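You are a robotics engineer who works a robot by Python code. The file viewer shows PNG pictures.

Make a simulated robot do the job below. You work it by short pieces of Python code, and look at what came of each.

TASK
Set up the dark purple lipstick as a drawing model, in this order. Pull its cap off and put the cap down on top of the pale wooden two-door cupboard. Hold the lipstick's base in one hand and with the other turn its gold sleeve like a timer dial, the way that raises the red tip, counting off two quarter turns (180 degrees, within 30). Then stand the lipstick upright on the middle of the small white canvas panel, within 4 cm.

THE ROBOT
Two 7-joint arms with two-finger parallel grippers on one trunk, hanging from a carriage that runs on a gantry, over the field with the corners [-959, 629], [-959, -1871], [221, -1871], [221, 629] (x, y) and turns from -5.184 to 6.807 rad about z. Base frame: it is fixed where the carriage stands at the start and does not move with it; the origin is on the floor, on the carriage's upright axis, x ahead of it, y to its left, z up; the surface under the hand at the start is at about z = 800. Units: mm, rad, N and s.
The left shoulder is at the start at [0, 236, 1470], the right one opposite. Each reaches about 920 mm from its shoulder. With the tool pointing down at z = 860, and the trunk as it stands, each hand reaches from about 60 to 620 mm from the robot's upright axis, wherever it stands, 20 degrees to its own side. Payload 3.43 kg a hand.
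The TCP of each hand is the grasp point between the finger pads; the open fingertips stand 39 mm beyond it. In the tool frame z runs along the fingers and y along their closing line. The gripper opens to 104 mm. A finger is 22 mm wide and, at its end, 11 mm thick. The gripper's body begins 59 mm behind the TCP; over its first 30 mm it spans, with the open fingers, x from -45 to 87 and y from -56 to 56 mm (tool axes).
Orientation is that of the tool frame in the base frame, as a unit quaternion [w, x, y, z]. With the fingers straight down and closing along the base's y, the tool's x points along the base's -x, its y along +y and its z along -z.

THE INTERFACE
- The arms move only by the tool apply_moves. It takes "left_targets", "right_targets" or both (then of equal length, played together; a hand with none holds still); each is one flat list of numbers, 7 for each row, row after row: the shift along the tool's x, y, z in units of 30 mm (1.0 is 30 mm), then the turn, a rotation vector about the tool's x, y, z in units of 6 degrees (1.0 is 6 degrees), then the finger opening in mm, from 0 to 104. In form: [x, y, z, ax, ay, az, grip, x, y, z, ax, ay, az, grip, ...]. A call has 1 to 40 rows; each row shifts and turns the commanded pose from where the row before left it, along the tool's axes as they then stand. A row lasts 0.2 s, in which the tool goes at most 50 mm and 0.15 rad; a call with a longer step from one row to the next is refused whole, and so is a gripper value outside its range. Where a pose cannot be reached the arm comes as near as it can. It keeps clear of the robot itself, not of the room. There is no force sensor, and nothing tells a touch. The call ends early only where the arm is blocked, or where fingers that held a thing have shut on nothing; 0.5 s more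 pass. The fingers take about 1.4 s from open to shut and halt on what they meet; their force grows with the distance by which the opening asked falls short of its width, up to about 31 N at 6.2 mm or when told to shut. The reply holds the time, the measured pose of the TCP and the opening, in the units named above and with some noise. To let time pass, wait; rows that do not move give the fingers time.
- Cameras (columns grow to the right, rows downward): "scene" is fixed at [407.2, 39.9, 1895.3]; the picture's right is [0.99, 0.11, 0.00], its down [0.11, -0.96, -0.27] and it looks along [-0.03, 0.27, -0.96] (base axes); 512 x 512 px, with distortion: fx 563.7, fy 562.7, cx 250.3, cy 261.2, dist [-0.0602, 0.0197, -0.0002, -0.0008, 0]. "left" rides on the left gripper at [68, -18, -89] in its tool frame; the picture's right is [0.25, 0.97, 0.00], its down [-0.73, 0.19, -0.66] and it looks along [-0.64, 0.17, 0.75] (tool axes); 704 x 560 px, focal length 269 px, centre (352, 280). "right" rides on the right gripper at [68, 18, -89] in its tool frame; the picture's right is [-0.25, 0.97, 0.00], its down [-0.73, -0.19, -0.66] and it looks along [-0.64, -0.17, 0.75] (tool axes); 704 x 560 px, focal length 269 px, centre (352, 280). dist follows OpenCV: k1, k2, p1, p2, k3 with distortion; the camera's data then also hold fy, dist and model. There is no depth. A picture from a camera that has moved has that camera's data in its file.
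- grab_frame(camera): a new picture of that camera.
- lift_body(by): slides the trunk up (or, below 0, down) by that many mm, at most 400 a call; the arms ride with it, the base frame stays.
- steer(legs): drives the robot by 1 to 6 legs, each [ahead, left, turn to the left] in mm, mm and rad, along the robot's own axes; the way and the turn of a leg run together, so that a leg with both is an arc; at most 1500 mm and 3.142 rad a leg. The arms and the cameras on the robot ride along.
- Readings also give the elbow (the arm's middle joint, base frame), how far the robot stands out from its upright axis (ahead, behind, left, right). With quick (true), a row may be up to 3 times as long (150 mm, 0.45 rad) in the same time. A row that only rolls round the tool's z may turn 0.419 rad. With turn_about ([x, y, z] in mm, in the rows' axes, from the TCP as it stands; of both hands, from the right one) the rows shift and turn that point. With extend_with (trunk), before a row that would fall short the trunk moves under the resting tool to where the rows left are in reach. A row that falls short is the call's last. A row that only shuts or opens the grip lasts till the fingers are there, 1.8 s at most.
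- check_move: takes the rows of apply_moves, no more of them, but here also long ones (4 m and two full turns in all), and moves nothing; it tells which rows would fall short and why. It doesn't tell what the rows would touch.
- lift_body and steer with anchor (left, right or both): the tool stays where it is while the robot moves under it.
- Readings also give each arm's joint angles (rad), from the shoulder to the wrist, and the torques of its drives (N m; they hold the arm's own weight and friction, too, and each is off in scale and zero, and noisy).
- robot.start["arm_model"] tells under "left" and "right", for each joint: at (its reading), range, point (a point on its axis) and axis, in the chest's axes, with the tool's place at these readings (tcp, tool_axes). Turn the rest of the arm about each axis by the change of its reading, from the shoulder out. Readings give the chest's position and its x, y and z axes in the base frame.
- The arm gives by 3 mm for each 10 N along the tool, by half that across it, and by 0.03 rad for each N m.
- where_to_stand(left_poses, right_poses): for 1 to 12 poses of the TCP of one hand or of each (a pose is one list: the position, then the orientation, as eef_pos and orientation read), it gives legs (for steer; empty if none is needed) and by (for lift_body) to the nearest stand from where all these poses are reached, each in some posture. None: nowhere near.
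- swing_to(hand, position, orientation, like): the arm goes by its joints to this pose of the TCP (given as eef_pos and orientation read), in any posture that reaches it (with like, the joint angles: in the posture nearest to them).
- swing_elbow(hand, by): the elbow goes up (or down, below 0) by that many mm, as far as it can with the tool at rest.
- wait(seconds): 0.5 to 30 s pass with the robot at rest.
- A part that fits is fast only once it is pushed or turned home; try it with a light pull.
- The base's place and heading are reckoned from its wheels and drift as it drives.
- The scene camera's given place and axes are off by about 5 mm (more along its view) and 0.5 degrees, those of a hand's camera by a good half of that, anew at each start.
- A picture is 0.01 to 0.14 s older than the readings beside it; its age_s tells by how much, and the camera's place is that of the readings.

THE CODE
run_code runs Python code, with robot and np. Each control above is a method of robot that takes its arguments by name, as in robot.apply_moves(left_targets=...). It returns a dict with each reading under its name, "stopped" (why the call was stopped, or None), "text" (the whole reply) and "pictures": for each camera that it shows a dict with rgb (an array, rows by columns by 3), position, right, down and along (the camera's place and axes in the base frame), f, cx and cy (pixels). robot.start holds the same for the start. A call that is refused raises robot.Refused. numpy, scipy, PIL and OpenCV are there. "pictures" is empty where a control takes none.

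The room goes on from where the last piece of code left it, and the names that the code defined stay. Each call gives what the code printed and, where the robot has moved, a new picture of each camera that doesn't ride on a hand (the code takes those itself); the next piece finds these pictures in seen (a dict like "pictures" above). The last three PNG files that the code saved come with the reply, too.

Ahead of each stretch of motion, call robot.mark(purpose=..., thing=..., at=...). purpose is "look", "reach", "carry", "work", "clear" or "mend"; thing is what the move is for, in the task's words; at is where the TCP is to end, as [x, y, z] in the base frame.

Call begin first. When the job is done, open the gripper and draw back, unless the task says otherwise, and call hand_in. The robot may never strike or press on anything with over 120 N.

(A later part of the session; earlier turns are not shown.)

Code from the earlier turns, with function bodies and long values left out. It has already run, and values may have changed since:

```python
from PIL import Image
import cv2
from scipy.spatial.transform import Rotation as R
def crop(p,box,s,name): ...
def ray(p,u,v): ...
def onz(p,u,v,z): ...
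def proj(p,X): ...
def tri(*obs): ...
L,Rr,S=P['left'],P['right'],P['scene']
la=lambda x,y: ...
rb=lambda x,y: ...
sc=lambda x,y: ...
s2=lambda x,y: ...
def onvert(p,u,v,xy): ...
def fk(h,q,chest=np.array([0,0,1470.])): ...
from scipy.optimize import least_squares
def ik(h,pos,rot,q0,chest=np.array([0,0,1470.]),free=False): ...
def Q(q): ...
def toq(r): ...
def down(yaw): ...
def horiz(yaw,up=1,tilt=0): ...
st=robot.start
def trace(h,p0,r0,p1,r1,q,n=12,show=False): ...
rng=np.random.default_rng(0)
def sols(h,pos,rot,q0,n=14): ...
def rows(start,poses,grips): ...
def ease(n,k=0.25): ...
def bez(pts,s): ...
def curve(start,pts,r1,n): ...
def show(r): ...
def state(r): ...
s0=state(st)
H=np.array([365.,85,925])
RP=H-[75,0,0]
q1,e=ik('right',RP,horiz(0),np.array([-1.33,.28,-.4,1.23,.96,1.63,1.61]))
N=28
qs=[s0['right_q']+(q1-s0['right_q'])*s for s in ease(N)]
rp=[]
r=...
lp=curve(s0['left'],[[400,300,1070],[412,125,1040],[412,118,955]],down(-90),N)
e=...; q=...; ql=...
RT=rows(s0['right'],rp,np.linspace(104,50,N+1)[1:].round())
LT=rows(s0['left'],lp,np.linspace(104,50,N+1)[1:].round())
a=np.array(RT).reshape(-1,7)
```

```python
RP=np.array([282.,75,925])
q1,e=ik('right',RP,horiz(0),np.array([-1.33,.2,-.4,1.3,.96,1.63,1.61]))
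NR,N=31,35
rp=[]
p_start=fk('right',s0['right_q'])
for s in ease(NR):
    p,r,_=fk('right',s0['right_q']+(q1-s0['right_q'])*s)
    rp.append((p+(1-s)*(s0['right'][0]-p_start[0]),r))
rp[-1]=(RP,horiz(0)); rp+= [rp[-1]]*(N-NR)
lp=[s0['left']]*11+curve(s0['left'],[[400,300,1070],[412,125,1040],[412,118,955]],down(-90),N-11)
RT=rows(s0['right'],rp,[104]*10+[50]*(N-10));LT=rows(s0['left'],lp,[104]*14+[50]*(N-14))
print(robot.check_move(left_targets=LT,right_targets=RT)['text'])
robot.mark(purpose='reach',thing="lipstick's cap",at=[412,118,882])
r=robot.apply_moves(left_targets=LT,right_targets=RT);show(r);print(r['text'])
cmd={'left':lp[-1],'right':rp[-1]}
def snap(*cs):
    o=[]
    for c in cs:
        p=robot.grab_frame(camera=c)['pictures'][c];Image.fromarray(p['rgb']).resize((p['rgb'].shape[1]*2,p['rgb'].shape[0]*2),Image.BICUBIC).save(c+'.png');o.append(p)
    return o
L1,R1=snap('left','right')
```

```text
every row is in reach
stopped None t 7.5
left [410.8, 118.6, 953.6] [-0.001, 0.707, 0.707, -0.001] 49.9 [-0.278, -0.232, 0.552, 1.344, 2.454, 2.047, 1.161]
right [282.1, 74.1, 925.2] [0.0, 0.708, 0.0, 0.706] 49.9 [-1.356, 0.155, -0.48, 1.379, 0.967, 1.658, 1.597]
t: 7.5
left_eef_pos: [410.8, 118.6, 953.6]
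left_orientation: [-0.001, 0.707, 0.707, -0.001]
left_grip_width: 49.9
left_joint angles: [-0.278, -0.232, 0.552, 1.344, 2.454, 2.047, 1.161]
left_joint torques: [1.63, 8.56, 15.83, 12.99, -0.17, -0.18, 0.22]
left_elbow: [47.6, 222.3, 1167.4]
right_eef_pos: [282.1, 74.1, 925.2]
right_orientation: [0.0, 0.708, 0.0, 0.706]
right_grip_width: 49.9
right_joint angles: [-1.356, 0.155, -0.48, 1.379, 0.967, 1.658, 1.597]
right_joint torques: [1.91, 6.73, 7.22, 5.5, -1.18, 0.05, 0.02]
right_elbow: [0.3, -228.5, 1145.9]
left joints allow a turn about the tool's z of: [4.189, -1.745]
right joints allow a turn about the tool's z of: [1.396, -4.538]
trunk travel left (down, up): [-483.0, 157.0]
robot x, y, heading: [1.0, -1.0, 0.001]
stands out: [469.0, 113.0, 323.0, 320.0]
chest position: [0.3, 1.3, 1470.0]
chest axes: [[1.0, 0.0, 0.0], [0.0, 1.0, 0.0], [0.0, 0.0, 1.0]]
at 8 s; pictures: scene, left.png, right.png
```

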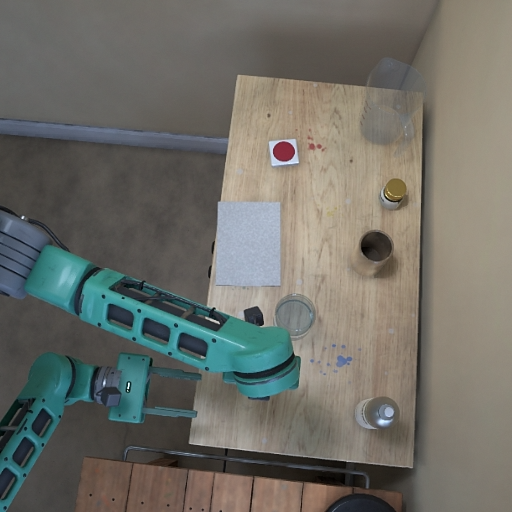

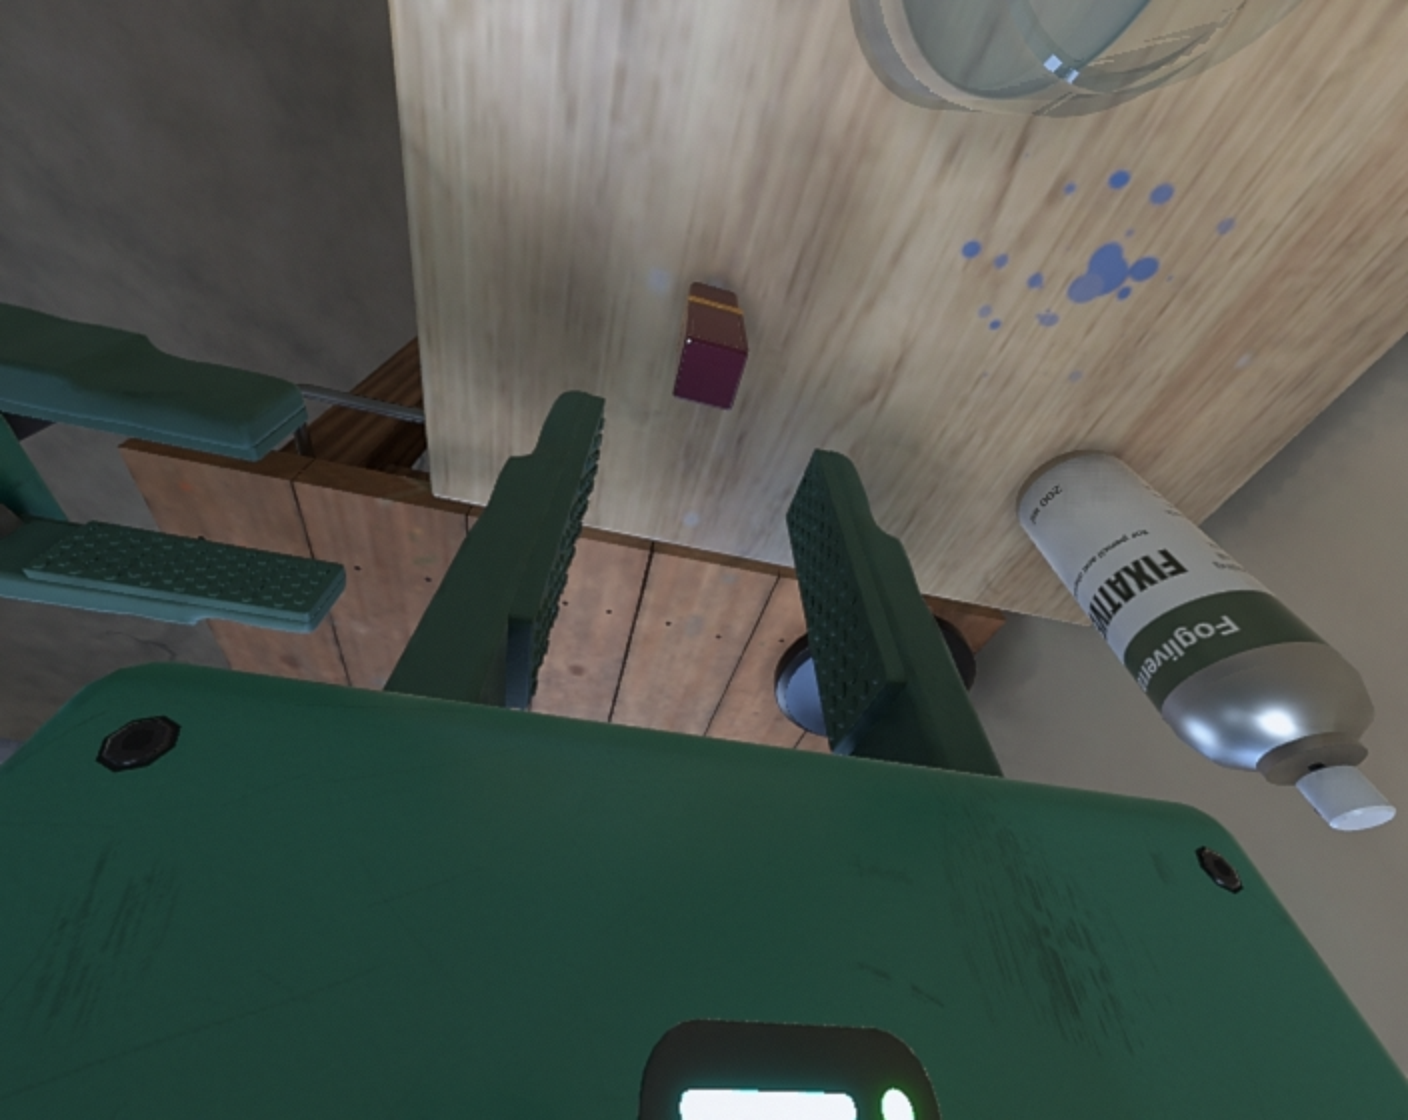

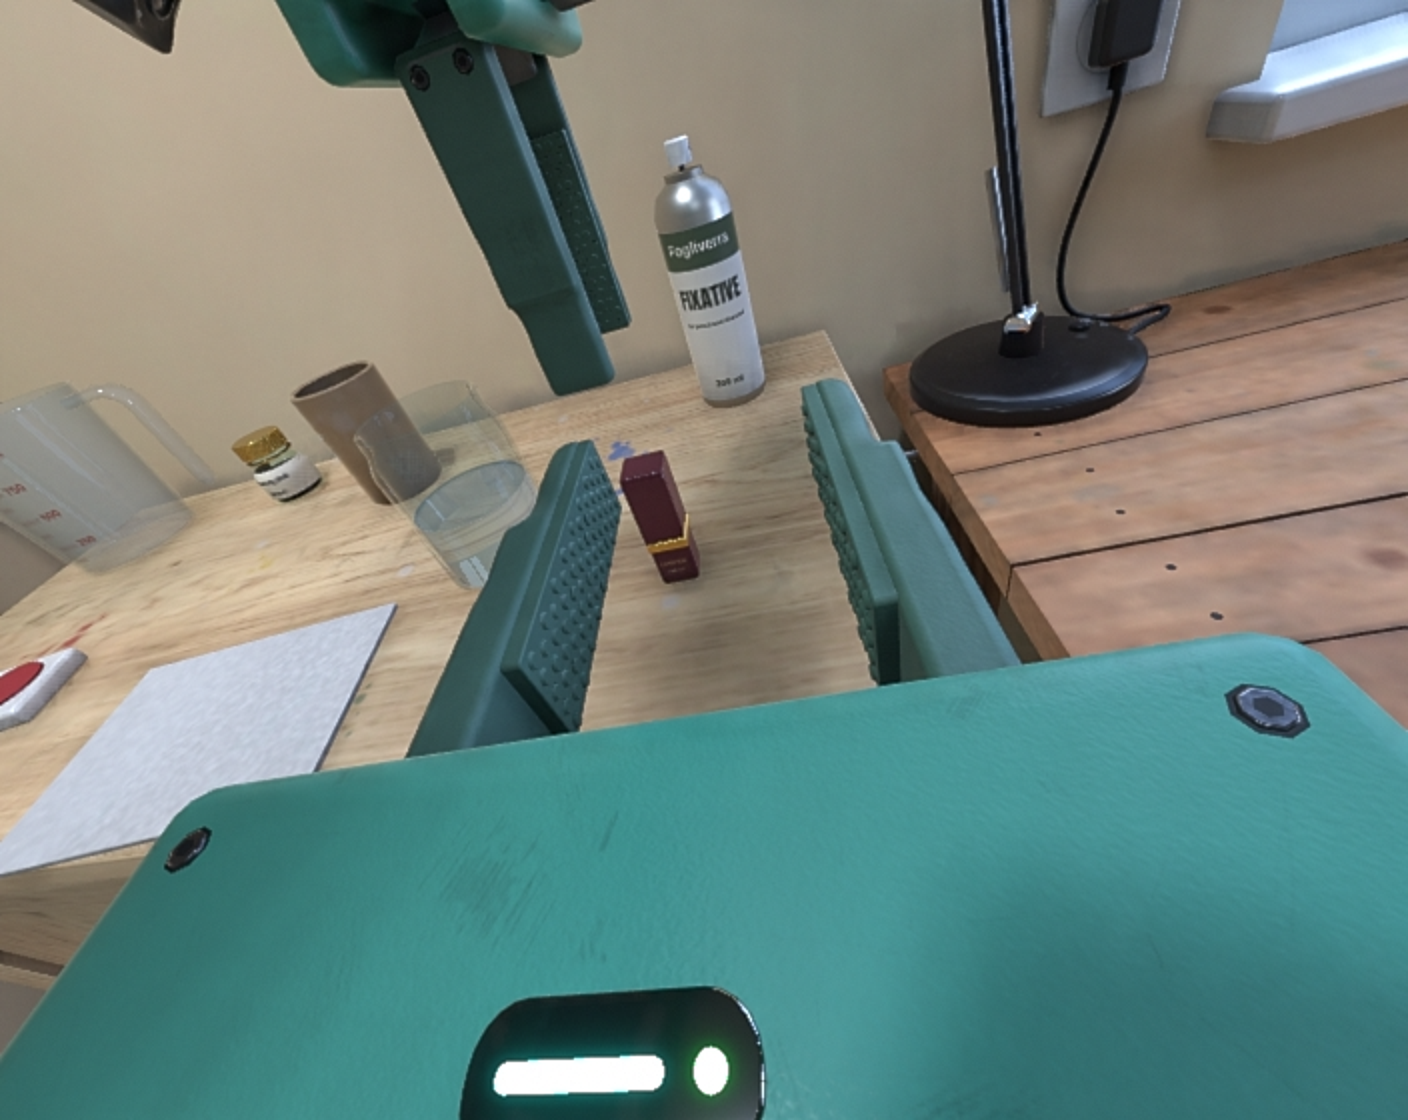

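```python
S1=seen['scene']
def box(c,w,z0,z1,yaw=0,rot=None):
    rr=R.from_euler('z',yaw,degrees=True) if rot is None else rot
    cs=[np.array([a,b,0])*w/2 for a,b in [(-1,-1),(1,-1),(1,1),(-1,1)]];E=[]
    f=lambda v,z: np.array(c)+rr.apply(v+[0,0,z])
    for i in range(4):
        E+=[(f(cs[i],z0),f(cs[(i+1)%4],z0)),(f(cs[i],z1),f(cs[(i+1)%4],z1)),(f(cs[i],z0),f(cs[i],z1))]
    return E
def pads(pose,g):
    p,r=pose;E=[]
    for s in (-1,1):
        c=[p+r.apply([x,s*g/2,z]) for x,z in [(-11,-20),(-11,39),(11,39),(11,-20)]]
        E+=list(zip(c,c[1:]))
    return E
def over(p,bx,s,E,name):
    im=np.array(Image.fromarray(p['rgb']).crop(bx).resize(((bx[2]-bx[0])*s,(bx[3]-bx[1])*s),Image.BICUBIC))
    for a,b in E:
        uv=(proj(p,[a,b])-bx[:2]+.5)*s
        cv2.line(im,tuple(uv[0].round().astype(int).tolist()),tuple(uv[1].round().astype(int).tolist()),(255,255,0),1)
    Image.fromarray(im).save(name)
s1=state(r)
E=box([412,118,0],20,800,872)+pads(s1['left'],50)+pads(s1['right'],50)
over(L1,(270,125,430,275),7,E,'a.png');over(R1,(260,150,430,300),7,E,'b.png');crop(R1,(300,218,360,298),14,'c.png')
```

```text
at 8 s; pictures: a.png, b.png, c.png
```

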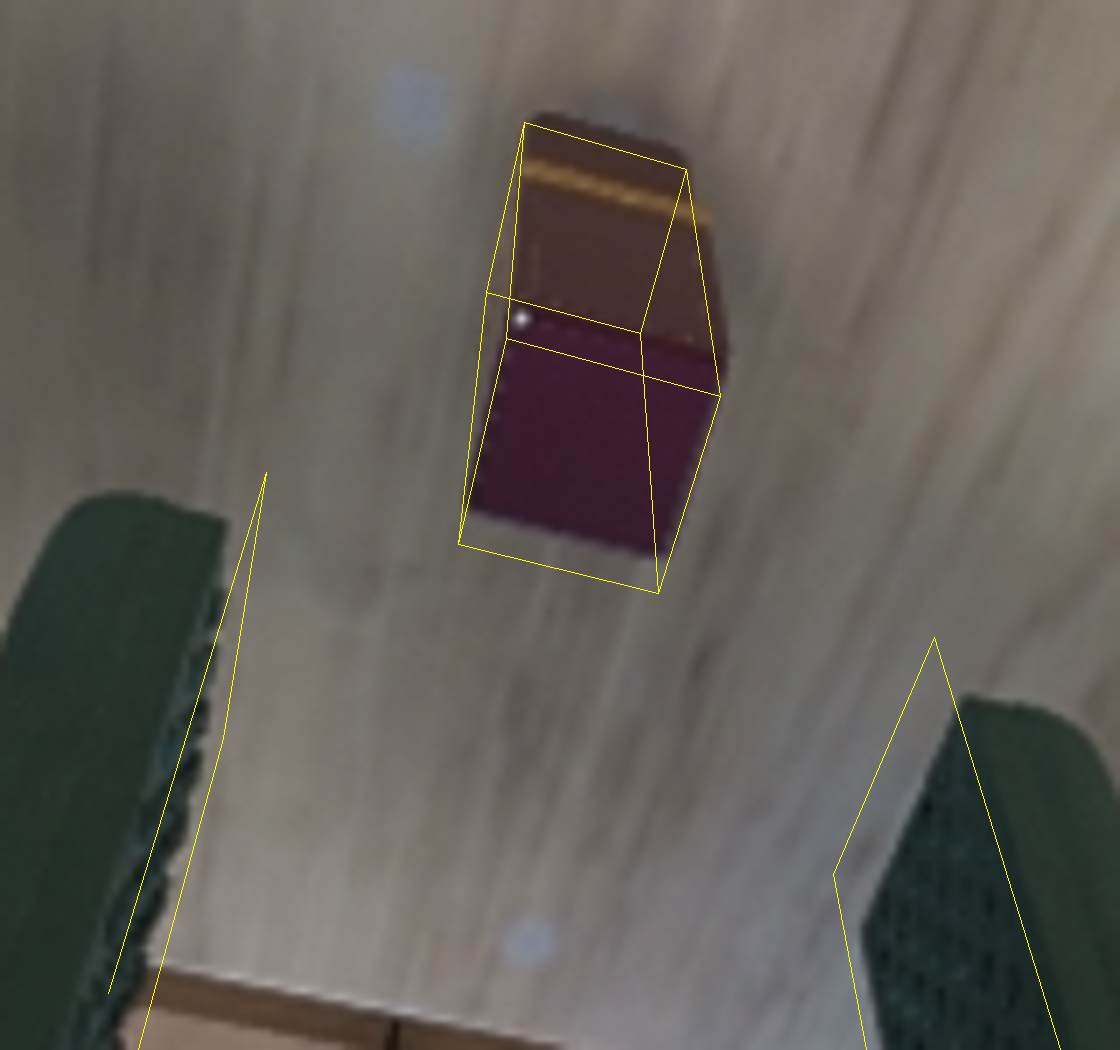

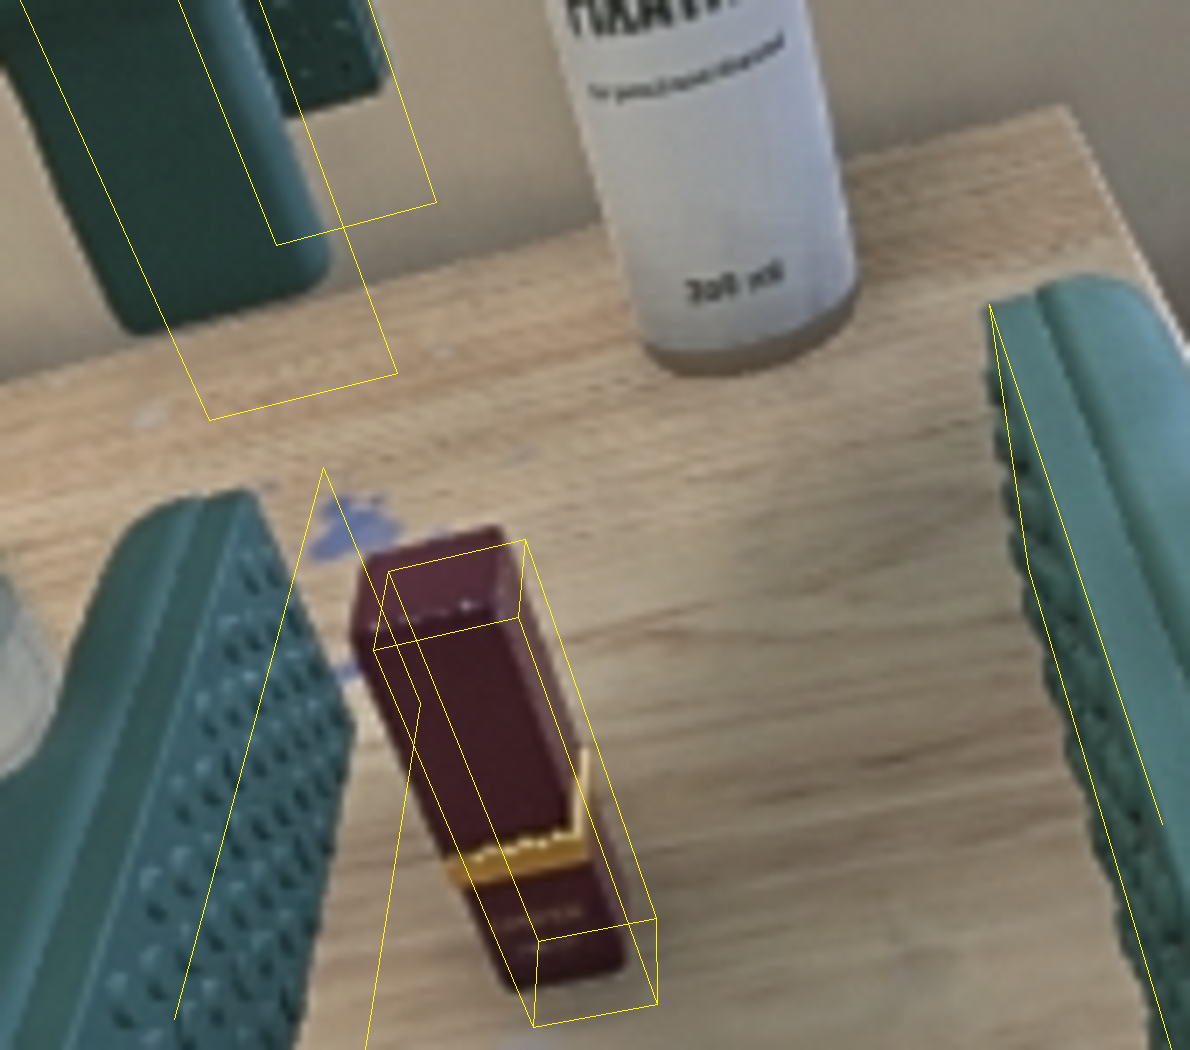

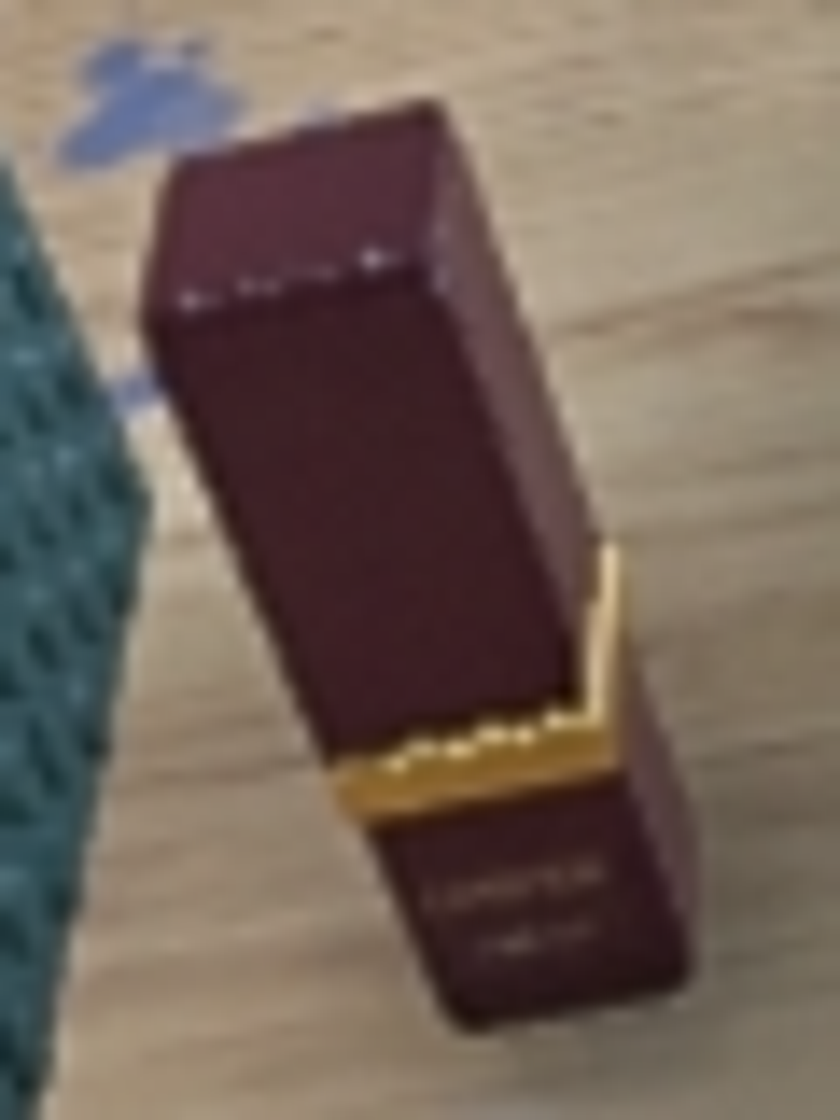

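```python
def at(p,x0,y0,s): return lambda x,y:(p,x0+x/s-.5,y0+y/s-.5)
a=at(L1,270,125,7);b=at(R1,260,150,7);c=at(R1,300,218,14);l2=at(L1,0,0,2);r2=at(R1,0,0,2)
def intool(pose,X): return pose[1].inv().apply(X-pose[0]).round(1)
X,e=tri(a(862,930),b(385,88));print('left tip',X,e,intool(s1['left'],X))
for o in [(l2(347,568),b(1012,555)),(l2(311,618),b(983,308)),(l2(258,459),b(250,490)),(l2(307,420),b(357,720))]:
    X,e=tri(*o);print('right tip',X,e,intool(s1['right'],X))
print('+x+y',tri(a(730,358),c(170,158),la(530,597)),tri(a(730,358),c(170,158)))
print('+x-y',tri(a(668,558),c(440,95),la(290,530)),tri(a(668,558),c(440,95)))
print('-x-y',tri(a(462,508),c(430,250),la(192,255)),tri(a(462,508),c(430,250)))
print('-x+y',tri(a(505,300),c(135,315),la(460,325)),tri(a(505,300),c(135,315)))
print('bot -x+y',tri(a(528,105),c(455,1040)))
print('blue',tri(l2(1106,265),c(165,95)))
print('spot',tri(a(418,103),r2(669,602)))
print('corner',tri(r2(824,331),(Rr,377,254)))
print('canvas',tri(r2(396,604),(L,284,144)),tri(r2(150,670),(L,423,166)))
for n,(x,y) in dict(top=(430,250),bandtop=(600,720),bandbot=(620,768),bot=(695,990)).items():
    print(n,onvert(*c(x,y),(403.5,111.5)))
crop(L1,(90,170,190,330),7,'a.png')
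```

```text
left tip [435.6 110.3 928.4] [1.5, 1.5] [-8.3 24.9 25.1]
right tip [314.5  51.3 918.9] [0.9, 0.9] [-6.2 22.8 32.4]
right tip [314.1  50.4 938.7] [0.5, 0.5] [13.6 23.7 32. ]
right tip [313.9 103.1 938.8] [0.6, 0.6] [ 13.7 -29.   31.8]
right tip [313.1 102.3 918.6] [0.5, 0.5] [ -6.5 -28.2  31. ]
+x+y (array([422.4, 131.2, 874.8]), [1.4, 0.8, 0.8]) (array([421.9, 131.3, 874.6]), [1.1, 1.1])
+x-y (array([422.4, 111.7, 874.4]), [1.3, 1.0, 0.5]) (array([422. , 111.7, 874.4]), [1.1, 1.1])
-x-y (array([402.6, 111.5, 873.9]), [1.3, 1.4, 0.6]) (array([402.1, 111.3, 874.3]), [1.3, 1.3])
-x+y (array([402.1, 131.5, 874.3]), [1.2, 1.3, 0.8]) (array([401.5, 131.2, 875. ]), [1.1, 1.1])
bot -x+y (array([402.2, 130.7, 806.8]), [0.9, 0.9])
blue (array([559.4, 174.9, 808.4]), [3.9, 3.9])
spot (array([389.8, 127.8, 805.7]), [0.5, 0.5])
corner (array([698. ,  -6.7, 808.3]), [1.8, 1.8])
canvas (array([432.1, 309.6, 808.2]), [0.6, 0.6]) (array([412.9, 484.9, 810. ]), [0.2, 0.2])
top [403.7 110.6 874.1]
bandtop [403.7 110.7 833.7]
bandbot [403.7 110.6 829. ]
bot [403.6 111.  806.4]
at 8 s; pictures: a.png
```

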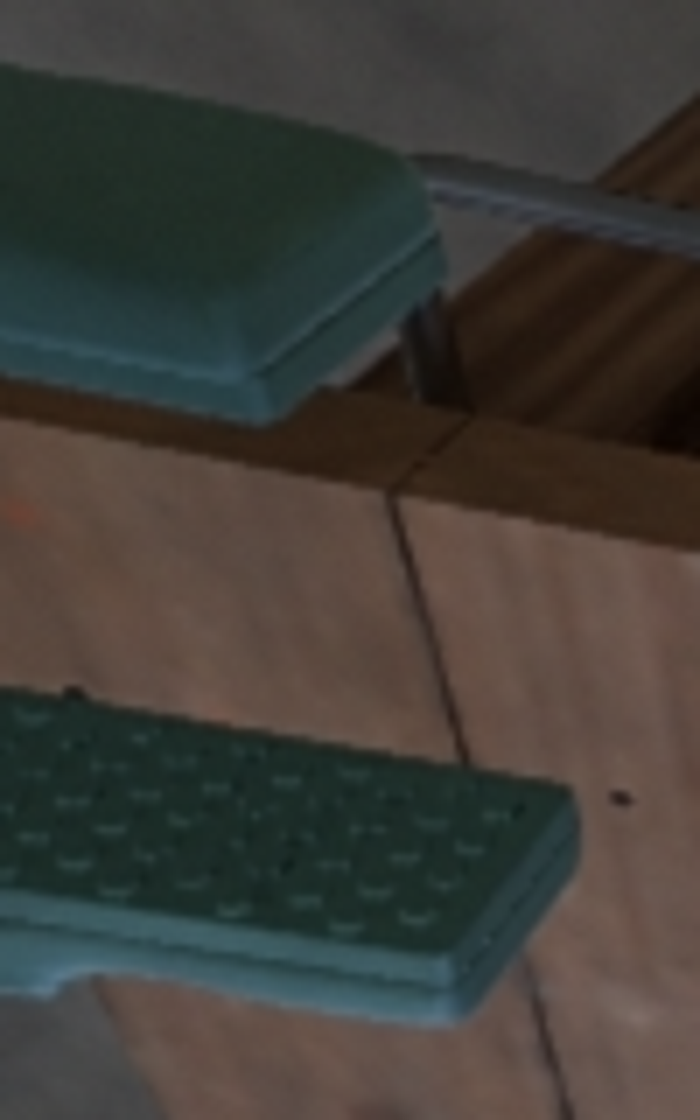

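```python
def tag(p,name,pose=None): p['name']=name;p['pose']=pose;return p
tag(L,'left',s0['left']);tag(Rr,'right',s0['right']);tag(L1,'left',s1['left']);tag(R1,'right',s1['right']);tag(S,'scene');tag(S1,'scene')
CAL={n:np.zeros(6) for n in ('left','right','scene')}
def cal(p,C=None):
    c_=(C or CAL)[p['name']];M=np.stack([p['right'],p['down'],p['along']],1);M2=M@R.from_rotvec(np.radians(c_[3:])).as_matrix()
    o=dict(p);o['position']=p['position']+M@c_[:3];o['right'],o['down'],o['along']=M2.T;return o
# fingertip observations: (obs, pose, sx, sy, opening)
FT=[(a(862,930),s1['left'],-1,1,50),(a(962,697),s1['left'],1,1,50),(a(227,520),s1['left'],1,-1,50),(b(385,88),s1['left'],-1,1,50),
 (l2(347,568),s1['right'],-1,1,50),(b(1012,555),s1['right'],-1,1,50),(l2(308.5,613),s1['right'],1,1,50),(b(983,308),s1['right'],1,1,50),
 (l2(257,461),s1['right'],1,-1,50),(b(250,490),s1['right'],1,-1,50),(l2(307,420),s1['right'],-1,-1,50),(b(357,720),s1['right'],-1,-1,50),
 ((L,452.5,226.5),s0['left'],1,1,104),((L,434.5,258),s0['left'],-1,1,104),((L,248.5,177),s0['left'],1,-1,104),((Rr,455,170),s0['right'],1,1,104),((Rr,251,222),s0['right'],1,-1,104),((Rr,268.5,252),s0['right'],-1,-1,104)]
LIP=[((1,1,1),[a(730,358),c(170,158),la(530,597),rb(735,275),sc(548,362)]),((1,-1,1),[a(668,558),c(440,95),la(290,530),rb(460,370),sc(530,595)]),
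 ((-1,-1,1),[a(462,508),c(430,250),la(192,255),rb(455,5),sc(295,572)]),((-1,1,1),[a(505,300),c(135,315),la(460,325),sc(315,338)]),
 ((-1,1,0),[a(528,105),c(455,1040),la(960,275)]),((-1,-1,0),[c(697,992),rb(248,112)]),((1,1,0),[la(1015,495),a(692,150)])]
TAB=[[l2(1106,265),c(165,95),(Rr,483,149),s2(853,903)],[a(418,103),r2(669,602),la(895,120),sc(185,435)],[r2(824,331),(Rr,377,254),s2(1033,1168)],
 [(L,227,54),s2(603,787)],[(L,694,127),s2(594,187)],[(L,490,226),s2(780,367)],[l2(434,495),s2(474,1108)],[l2(1119,179),(Rr,506,129),s2(835,864)],[l2(971,249),(Rr,482,103),s2(780,902)],[l2(690,519),(Rr,348,71)]]
def unpack(x): return {'left':x[:6],'right':x[6:12],'scene':x[12:18]},x[18:21],x[21:27],x[27:].reshape(-1,2)
def res(x):
    C,(tl,tw,tg),(lx,ly,tz,lw,lh,yw),T=unpack(x);o=[]
    e=lambda ob,X:o.extend((proj(cal(ob[0],C),X)[0]-ob[1:])/0.8)
    for ob,(p,rr),sx,sy,g in FT: e(ob,p+rr.apply([sx*tw,sy*(g/2+tg),tl]))
    for (sx,sy,sz),obs in LIP:
        for ob in obs: e(ob,np.array([lx,ly,tz])+R.from_euler('z',yw,degrees=True).apply([sx*lw/2,sy*lw/2,sz*lh]))
    for t,obs in zip(T,TAB):
        for ob in obs: e(ob,[t[0],t[1],tz])
    return np.r_[o,x[:18]/np.array([2,2,2,.3,.3,.3]*2+[4,4,7,.5,.5,.5])]
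x0=np.r_[np.zeros(18),30,10.5,.5,412,119,802,20,70,0,np.array([onz(*o[0],802)[:2] for o in TAB]).ravel()]
sol=least_squares(res,x0,loss='soft_l1');np.set_printoptions(suppress=True,precision=2)
print(unpack(sol.x)[:3],np.sqrt(np.mean(sol.fun**2)));print(sol.fun[:36].round(1))
print(np.sqrt(np.diag(np.linalg.inv(sol.jac.T@sol.jac)))[:27])
CAL=unpack(sol.x)[0]
```

```text
({'left': array([0.23, 1.41, 0.63, 0.15, 0.11, 0.32]), 'right': array([ 2.72,  4.38,  0.78,  0.03, -0.02, -0.34]), 'scene': array([-0.59,  0.89, -2.29,  0.43, -0.1 ,  0.27])}, array([30.08, 10.21,  0.7 ]), array([413.42, 119.71, 800.12,  20.08,  68.93,   0.3 ])) 2.043996984272534
[ -2.   -2.2  -2.2  -1.2  -0.4  -0.3   1.    1.2  -1.9  -0.8   1.9   1.1
  -0.2   0.4   0.4  -1.3   1.6   0.4   2.6  -2.9   1.3   0.3   1.2  -2.9
   2.6   8.3   2.9   7.2  -8.    7.5  -2.3   3.9 -11.4   3.3 -10.2   5. ]
[0.5  0.4  0.67 0.14 0.15 0.09 0.54 0.65 0.94 0.16 0.13 0.17 3.6  3.59
 3.65 0.18 0.19 0.17 0.48 0.26 0.23 0.42 0.33 0.99 0.25 0.69 0.66]
at 8 s; pictures: none, as the robot has not moved
```

```python
def unpack(x): return {'left':x[:6],'right':x[6:12],'scene':x[12:18]},x[18:22],x[22:28],x[28:].reshape(-1,2)
def res(x):
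    C,(tl,tl2,tw,tg),(lx,ly,tz,lw,lh,yw),T=unpack(x);o=[]
    e=lambda ob,X:o.extend((proj(cal(ob[0],C),X)[0]-ob[1:])/0.8)
    for ob,(p,rr),sx,sy,g in FT: e(ob,p+rr.apply([sx*tw,sy*(g/2+tg),tl if g<60 else tl2]))
    for (sx,sy,sz),obs in LIP:
        for ob in obs: e(ob,np.array([lx,ly,tz])+R.from_euler('z',yw,degrees=True).apply([sx*lw/2,sy*lw/2,sz*lh]))
    for t,obs in zip(T,TAB):
        for ob in obs: e(ob,[t[0],t[1],tz])
    return np.r_[o,x[:18]/np.array([2,2,2,.3,.3,.3]*2+[4,4,7,.5,.5,.5])]
x0=np.r_[np.zeros(18),30,39,10.5,.5,412,119,802,20,70,0,np.array([onz(*o[0],802)[:2] for o in TAB]).ravel()]
sol=least_squares(res,x0,loss='soft_l1')
print(unpack(sol.x)[:3],np.sqrt(np.mean(sol.fun**2)));print(sol.fun[:36].round(1))
print(np.sqrt(np.diag(np.linalg.inv(sol.jac.T@sol.jac)))[:28])
CAL=unpack(sol.x)[0]
lx,ly,tz,lw,lh,yw=sol.x[22:28]
cc=at(cal(R1),300,218,14)
for n,(x,y) in dict(top=(430,250),bandtop=(600,720),bandbot=(620,768),bot=(695,990)).items():
    print(n,onvert(*cc(x,y),(lx-lw/2,ly-lw/2)))
```

```text
({'left': array([0.01, 1.16, 0.31, 0.06, 0.01, 0.39]), 'right': array([ 2.84,  3.78, -0.26,  0.01, -0.14, -0.17]), 'scene': array([-0.68,  0.76, -0.34,  0.42, -0.09,  0.39])}, array([29.2 , 36.26, 10.41,  0.94]), array([412.85, 119.93, 801.38,  20.02,  68.81,   0.14])) 1.2245025679298576
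[-0.4 -0.5 -0.2 -0.3 -0.   0.5  1.2  1.3 -1.8 -0.9  2.6  4.  -0.4  1.
  0.9  1.2  0.6  0.3  2.3  0.1  0.9 -0.2  1.3  0.4 -0.   0.4  0.8 -0.6
 -2.2  1.2 -7.2 -0.5 -6.3 -1.9 -5.8 -0.7]
[0.4  0.35 0.54 0.12 0.13 0.08 0.63 0.49 0.86 0.14 0.14 0.14 3.61 3.55
 3.42 0.18 0.19 0.16 0.38 0.61 0.17 0.2  0.33 0.3  0.88 0.25 0.68 0.65]
top [402.9 109.7 869.9]
bandtop [402.9 109.8 829.1]
bandbot [402.9 109.6 824.4]
bot [402.8 110.1 801.7]
at 8 s; pictures: none, as the robot has not moved
```

```python
def go(lp=None,lg=None,rp=None,rg=None,**k):
    kw={}
    if lp is not None: kw['left_targets']=rows(cmd['left'],lp,lg)
    if rp is not None: kw['right_targets']=rows(cmd['right'],rp,rg)
    r=robot.apply_moves(**kw,**k)
    s=state(r)
    if lp is not None: cmd['left']=lp[-1] if not r['stopped'] else s['left']
    if rp is not None: cmd['right']=rp[-1] if not r['stopped'] else s['right']
    show(r);return r
def snap(*cs):
    o=[]
    for c_ in cs:
        ps=[robot.grab_frame(camera=c_)['pictures'][c_] for _ in range(4)];p=dict(ps[-1])
        p['rgb']=np.mean([q['rgb'] for q in ps],0).round().astype(np.uint8)
        for k in ('position','right','down','along'): p[k]=np.mean([q[k] for q in ps],0)
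        Image.fromarray(p['rgb']).resize((p['rgb'].shape[1]*2,p['rgb'].shape[0]*2),Image.BICUBIC).save(c_+'.png');o.append(cal(tag(p,c_)))
    return o
robot.mark(purpose='reach',thing="lipstick's cap",at=[413,120,866])
lp=curve(cmd['left'],[[413.3,120,920],[413.3,120,866.5]],down(-90),7)
r=go(lp+[lp[-1]],[50]*3+[40]*4+[15])
s2_=state(r)
L2,R2=snap('left','right')
E=box([413,120,0],20,801,870)
over(L2,(250,140,450,340),6,E,'a.png');over(R2,(260,150,430,300),7,E,'b.png')
```

```text
stopped None t 10.6
left [411.8, 119.6, 867.1] [-0.002, 0.707, 0.708, -0.002] 21.3 [-0.274, -0.12, 0.386, 1.183, 2.604, 1.749, 1.306]
right [282.1, 74.1, 925.2] [0.001, 0.709, -0.001, 0.705] 49.9 [-1.356, 0.155, -0.48, 1.379, 0.967, 1.658, 1.597]
at 11 s; pictures: scene, right.png, a.png, b.png
```

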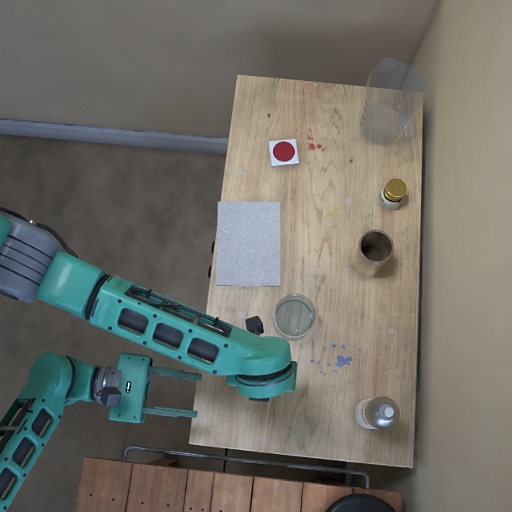

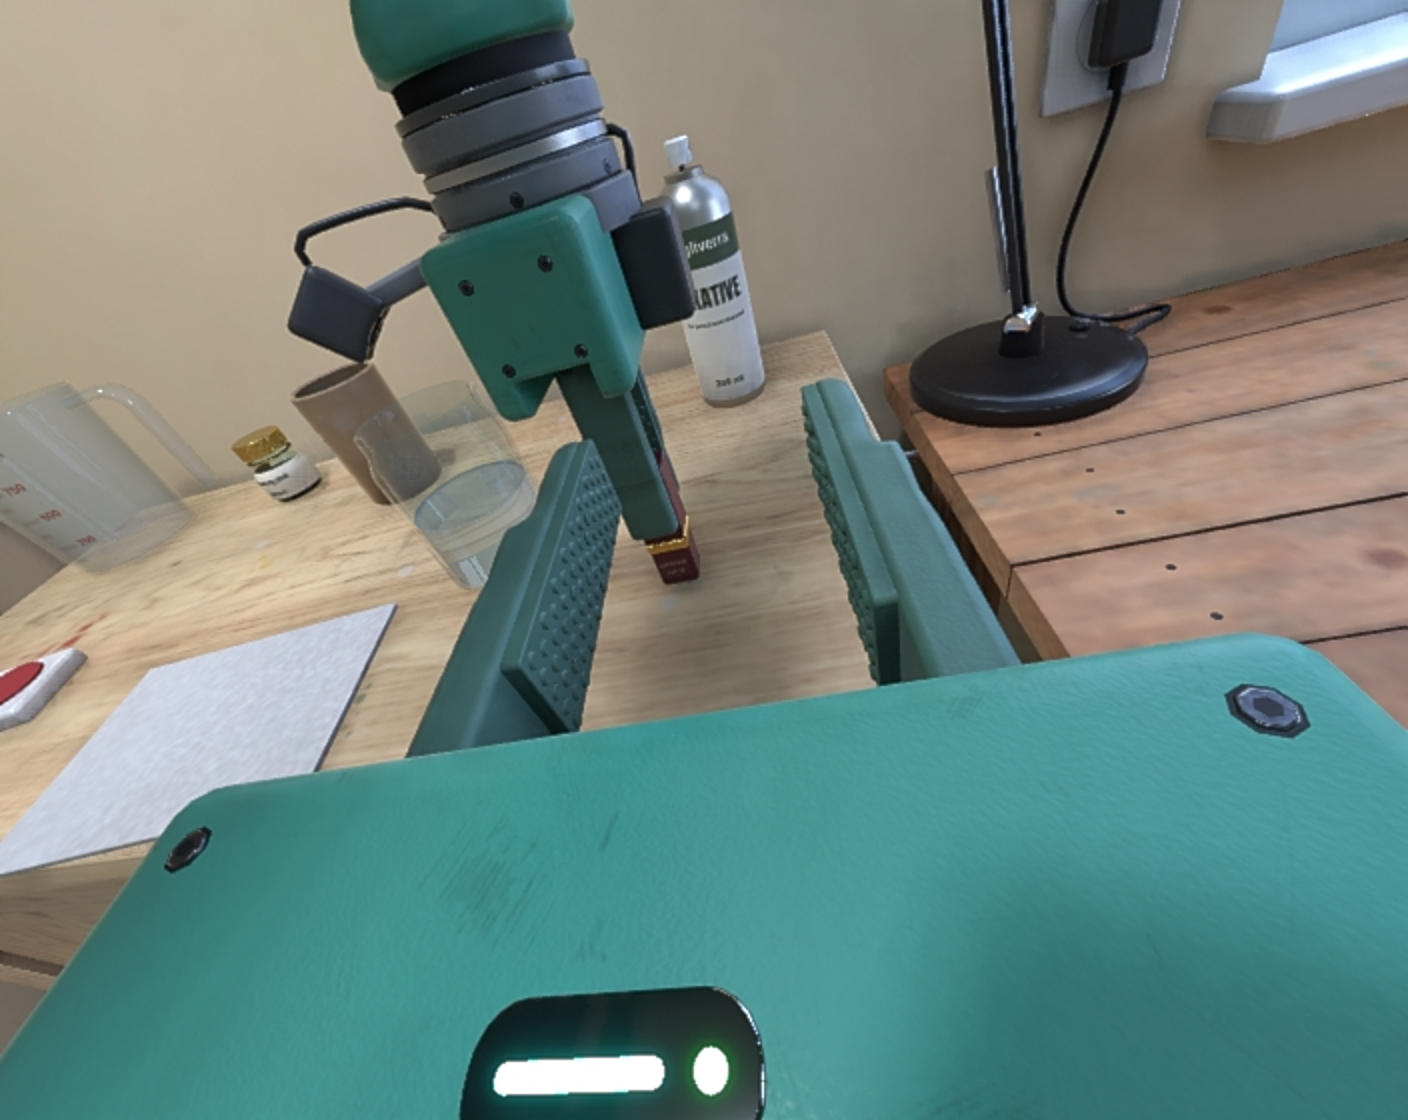

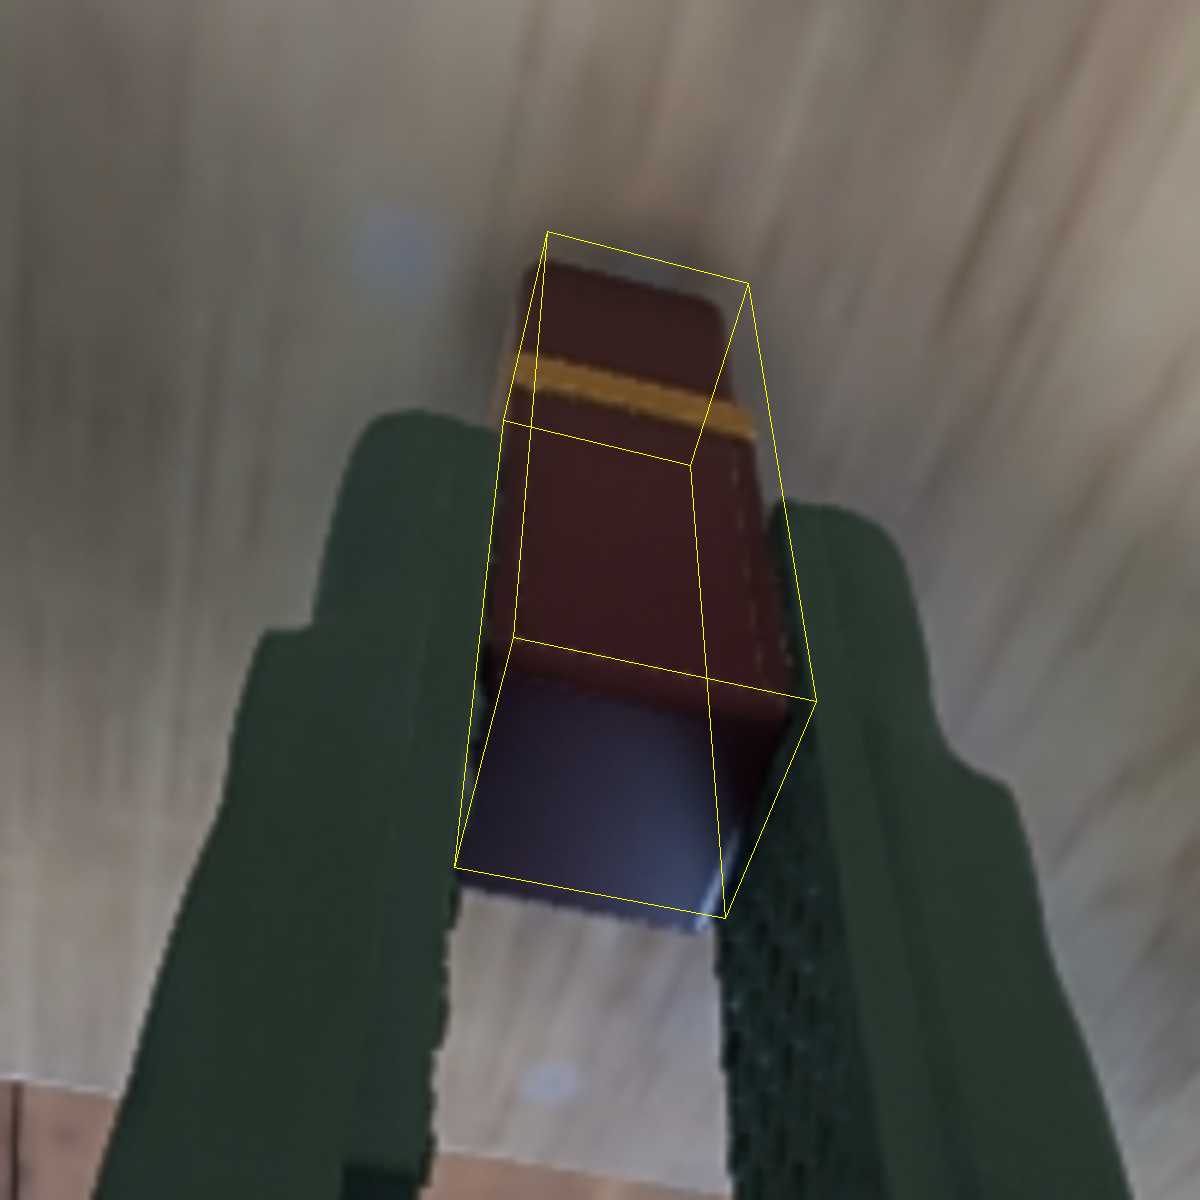

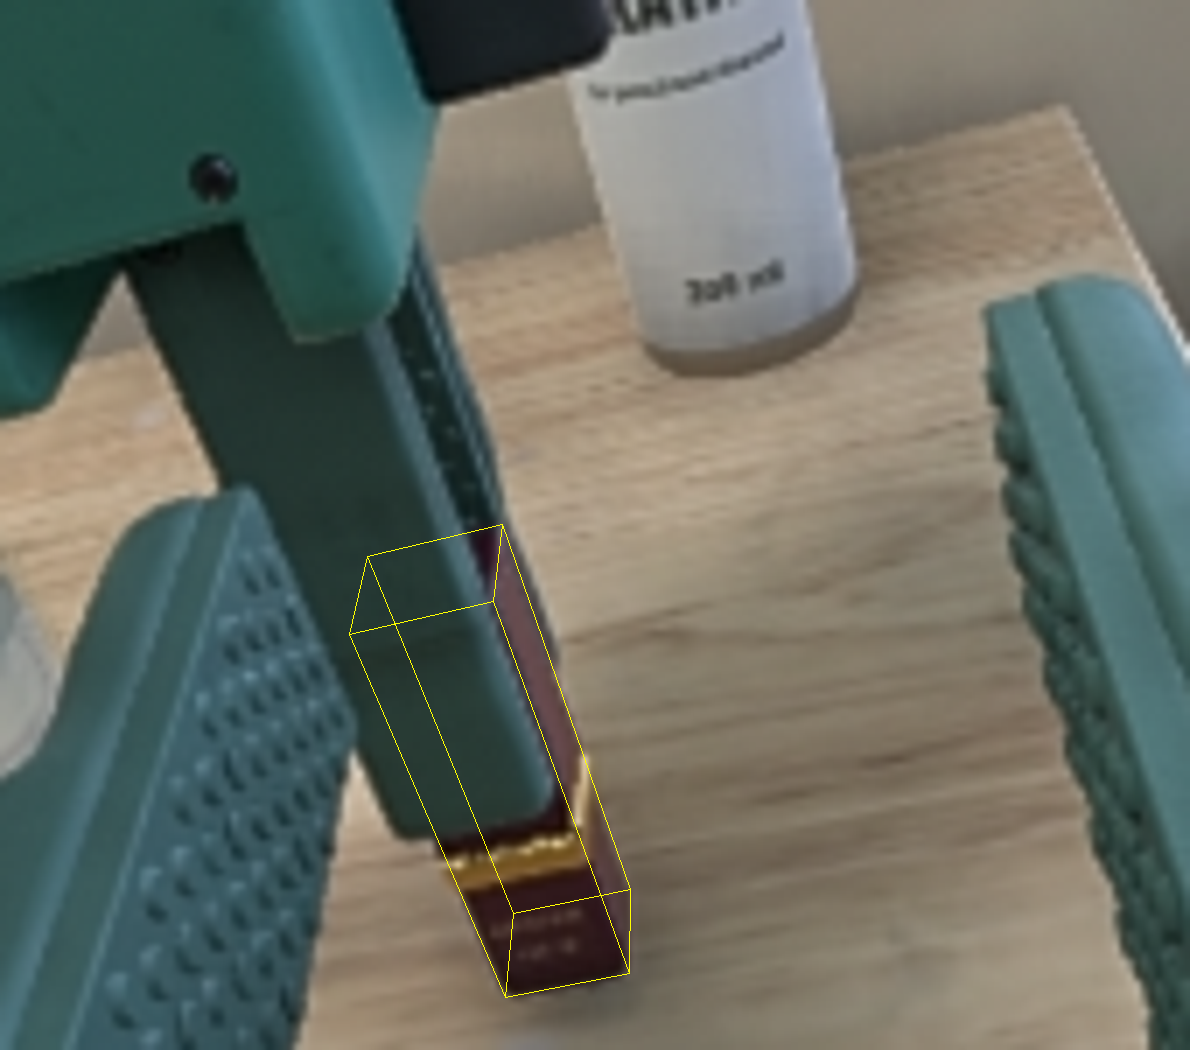

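```python
robot.mark(purpose='carry',thing='dark purple lipstick',at=[361,76,982])
lp=curve(cmd['left'],[[413.3,120,930],[413.3,120,965],[400,108,982],[361,76,982]],down(-90),12)
r=go(lp,15)
s3=state(r)
L3,R3=snap('left','right')
off=s3['left'][0]-s2_['left'][0]
E=box(np.array([411.8,118.5,0])+off,20,801,824.4)
over(L3,(200,120,450,340),5,E,'a.png');over(R3,(280,120,450,290),7,E,'b.png')
```

```text
stopped None t 13.4
left [361.5, 77.4, 982.0] [-0.001, 0.707, 0.708, -0.001] 21.3 [-0.414, -0.363, 0.602, 1.497, 2.388, 2.164, 1.23]
right [282.1, 74.0, 925.2] [0.001, 0.708, -0.001, 0.706] 49.9 [-1.356, 0.155, -0.48, 1.379, 0.967, 1.658, 1.597]
at 13 s; pictures: scene, right.png, a.png, b.png
```

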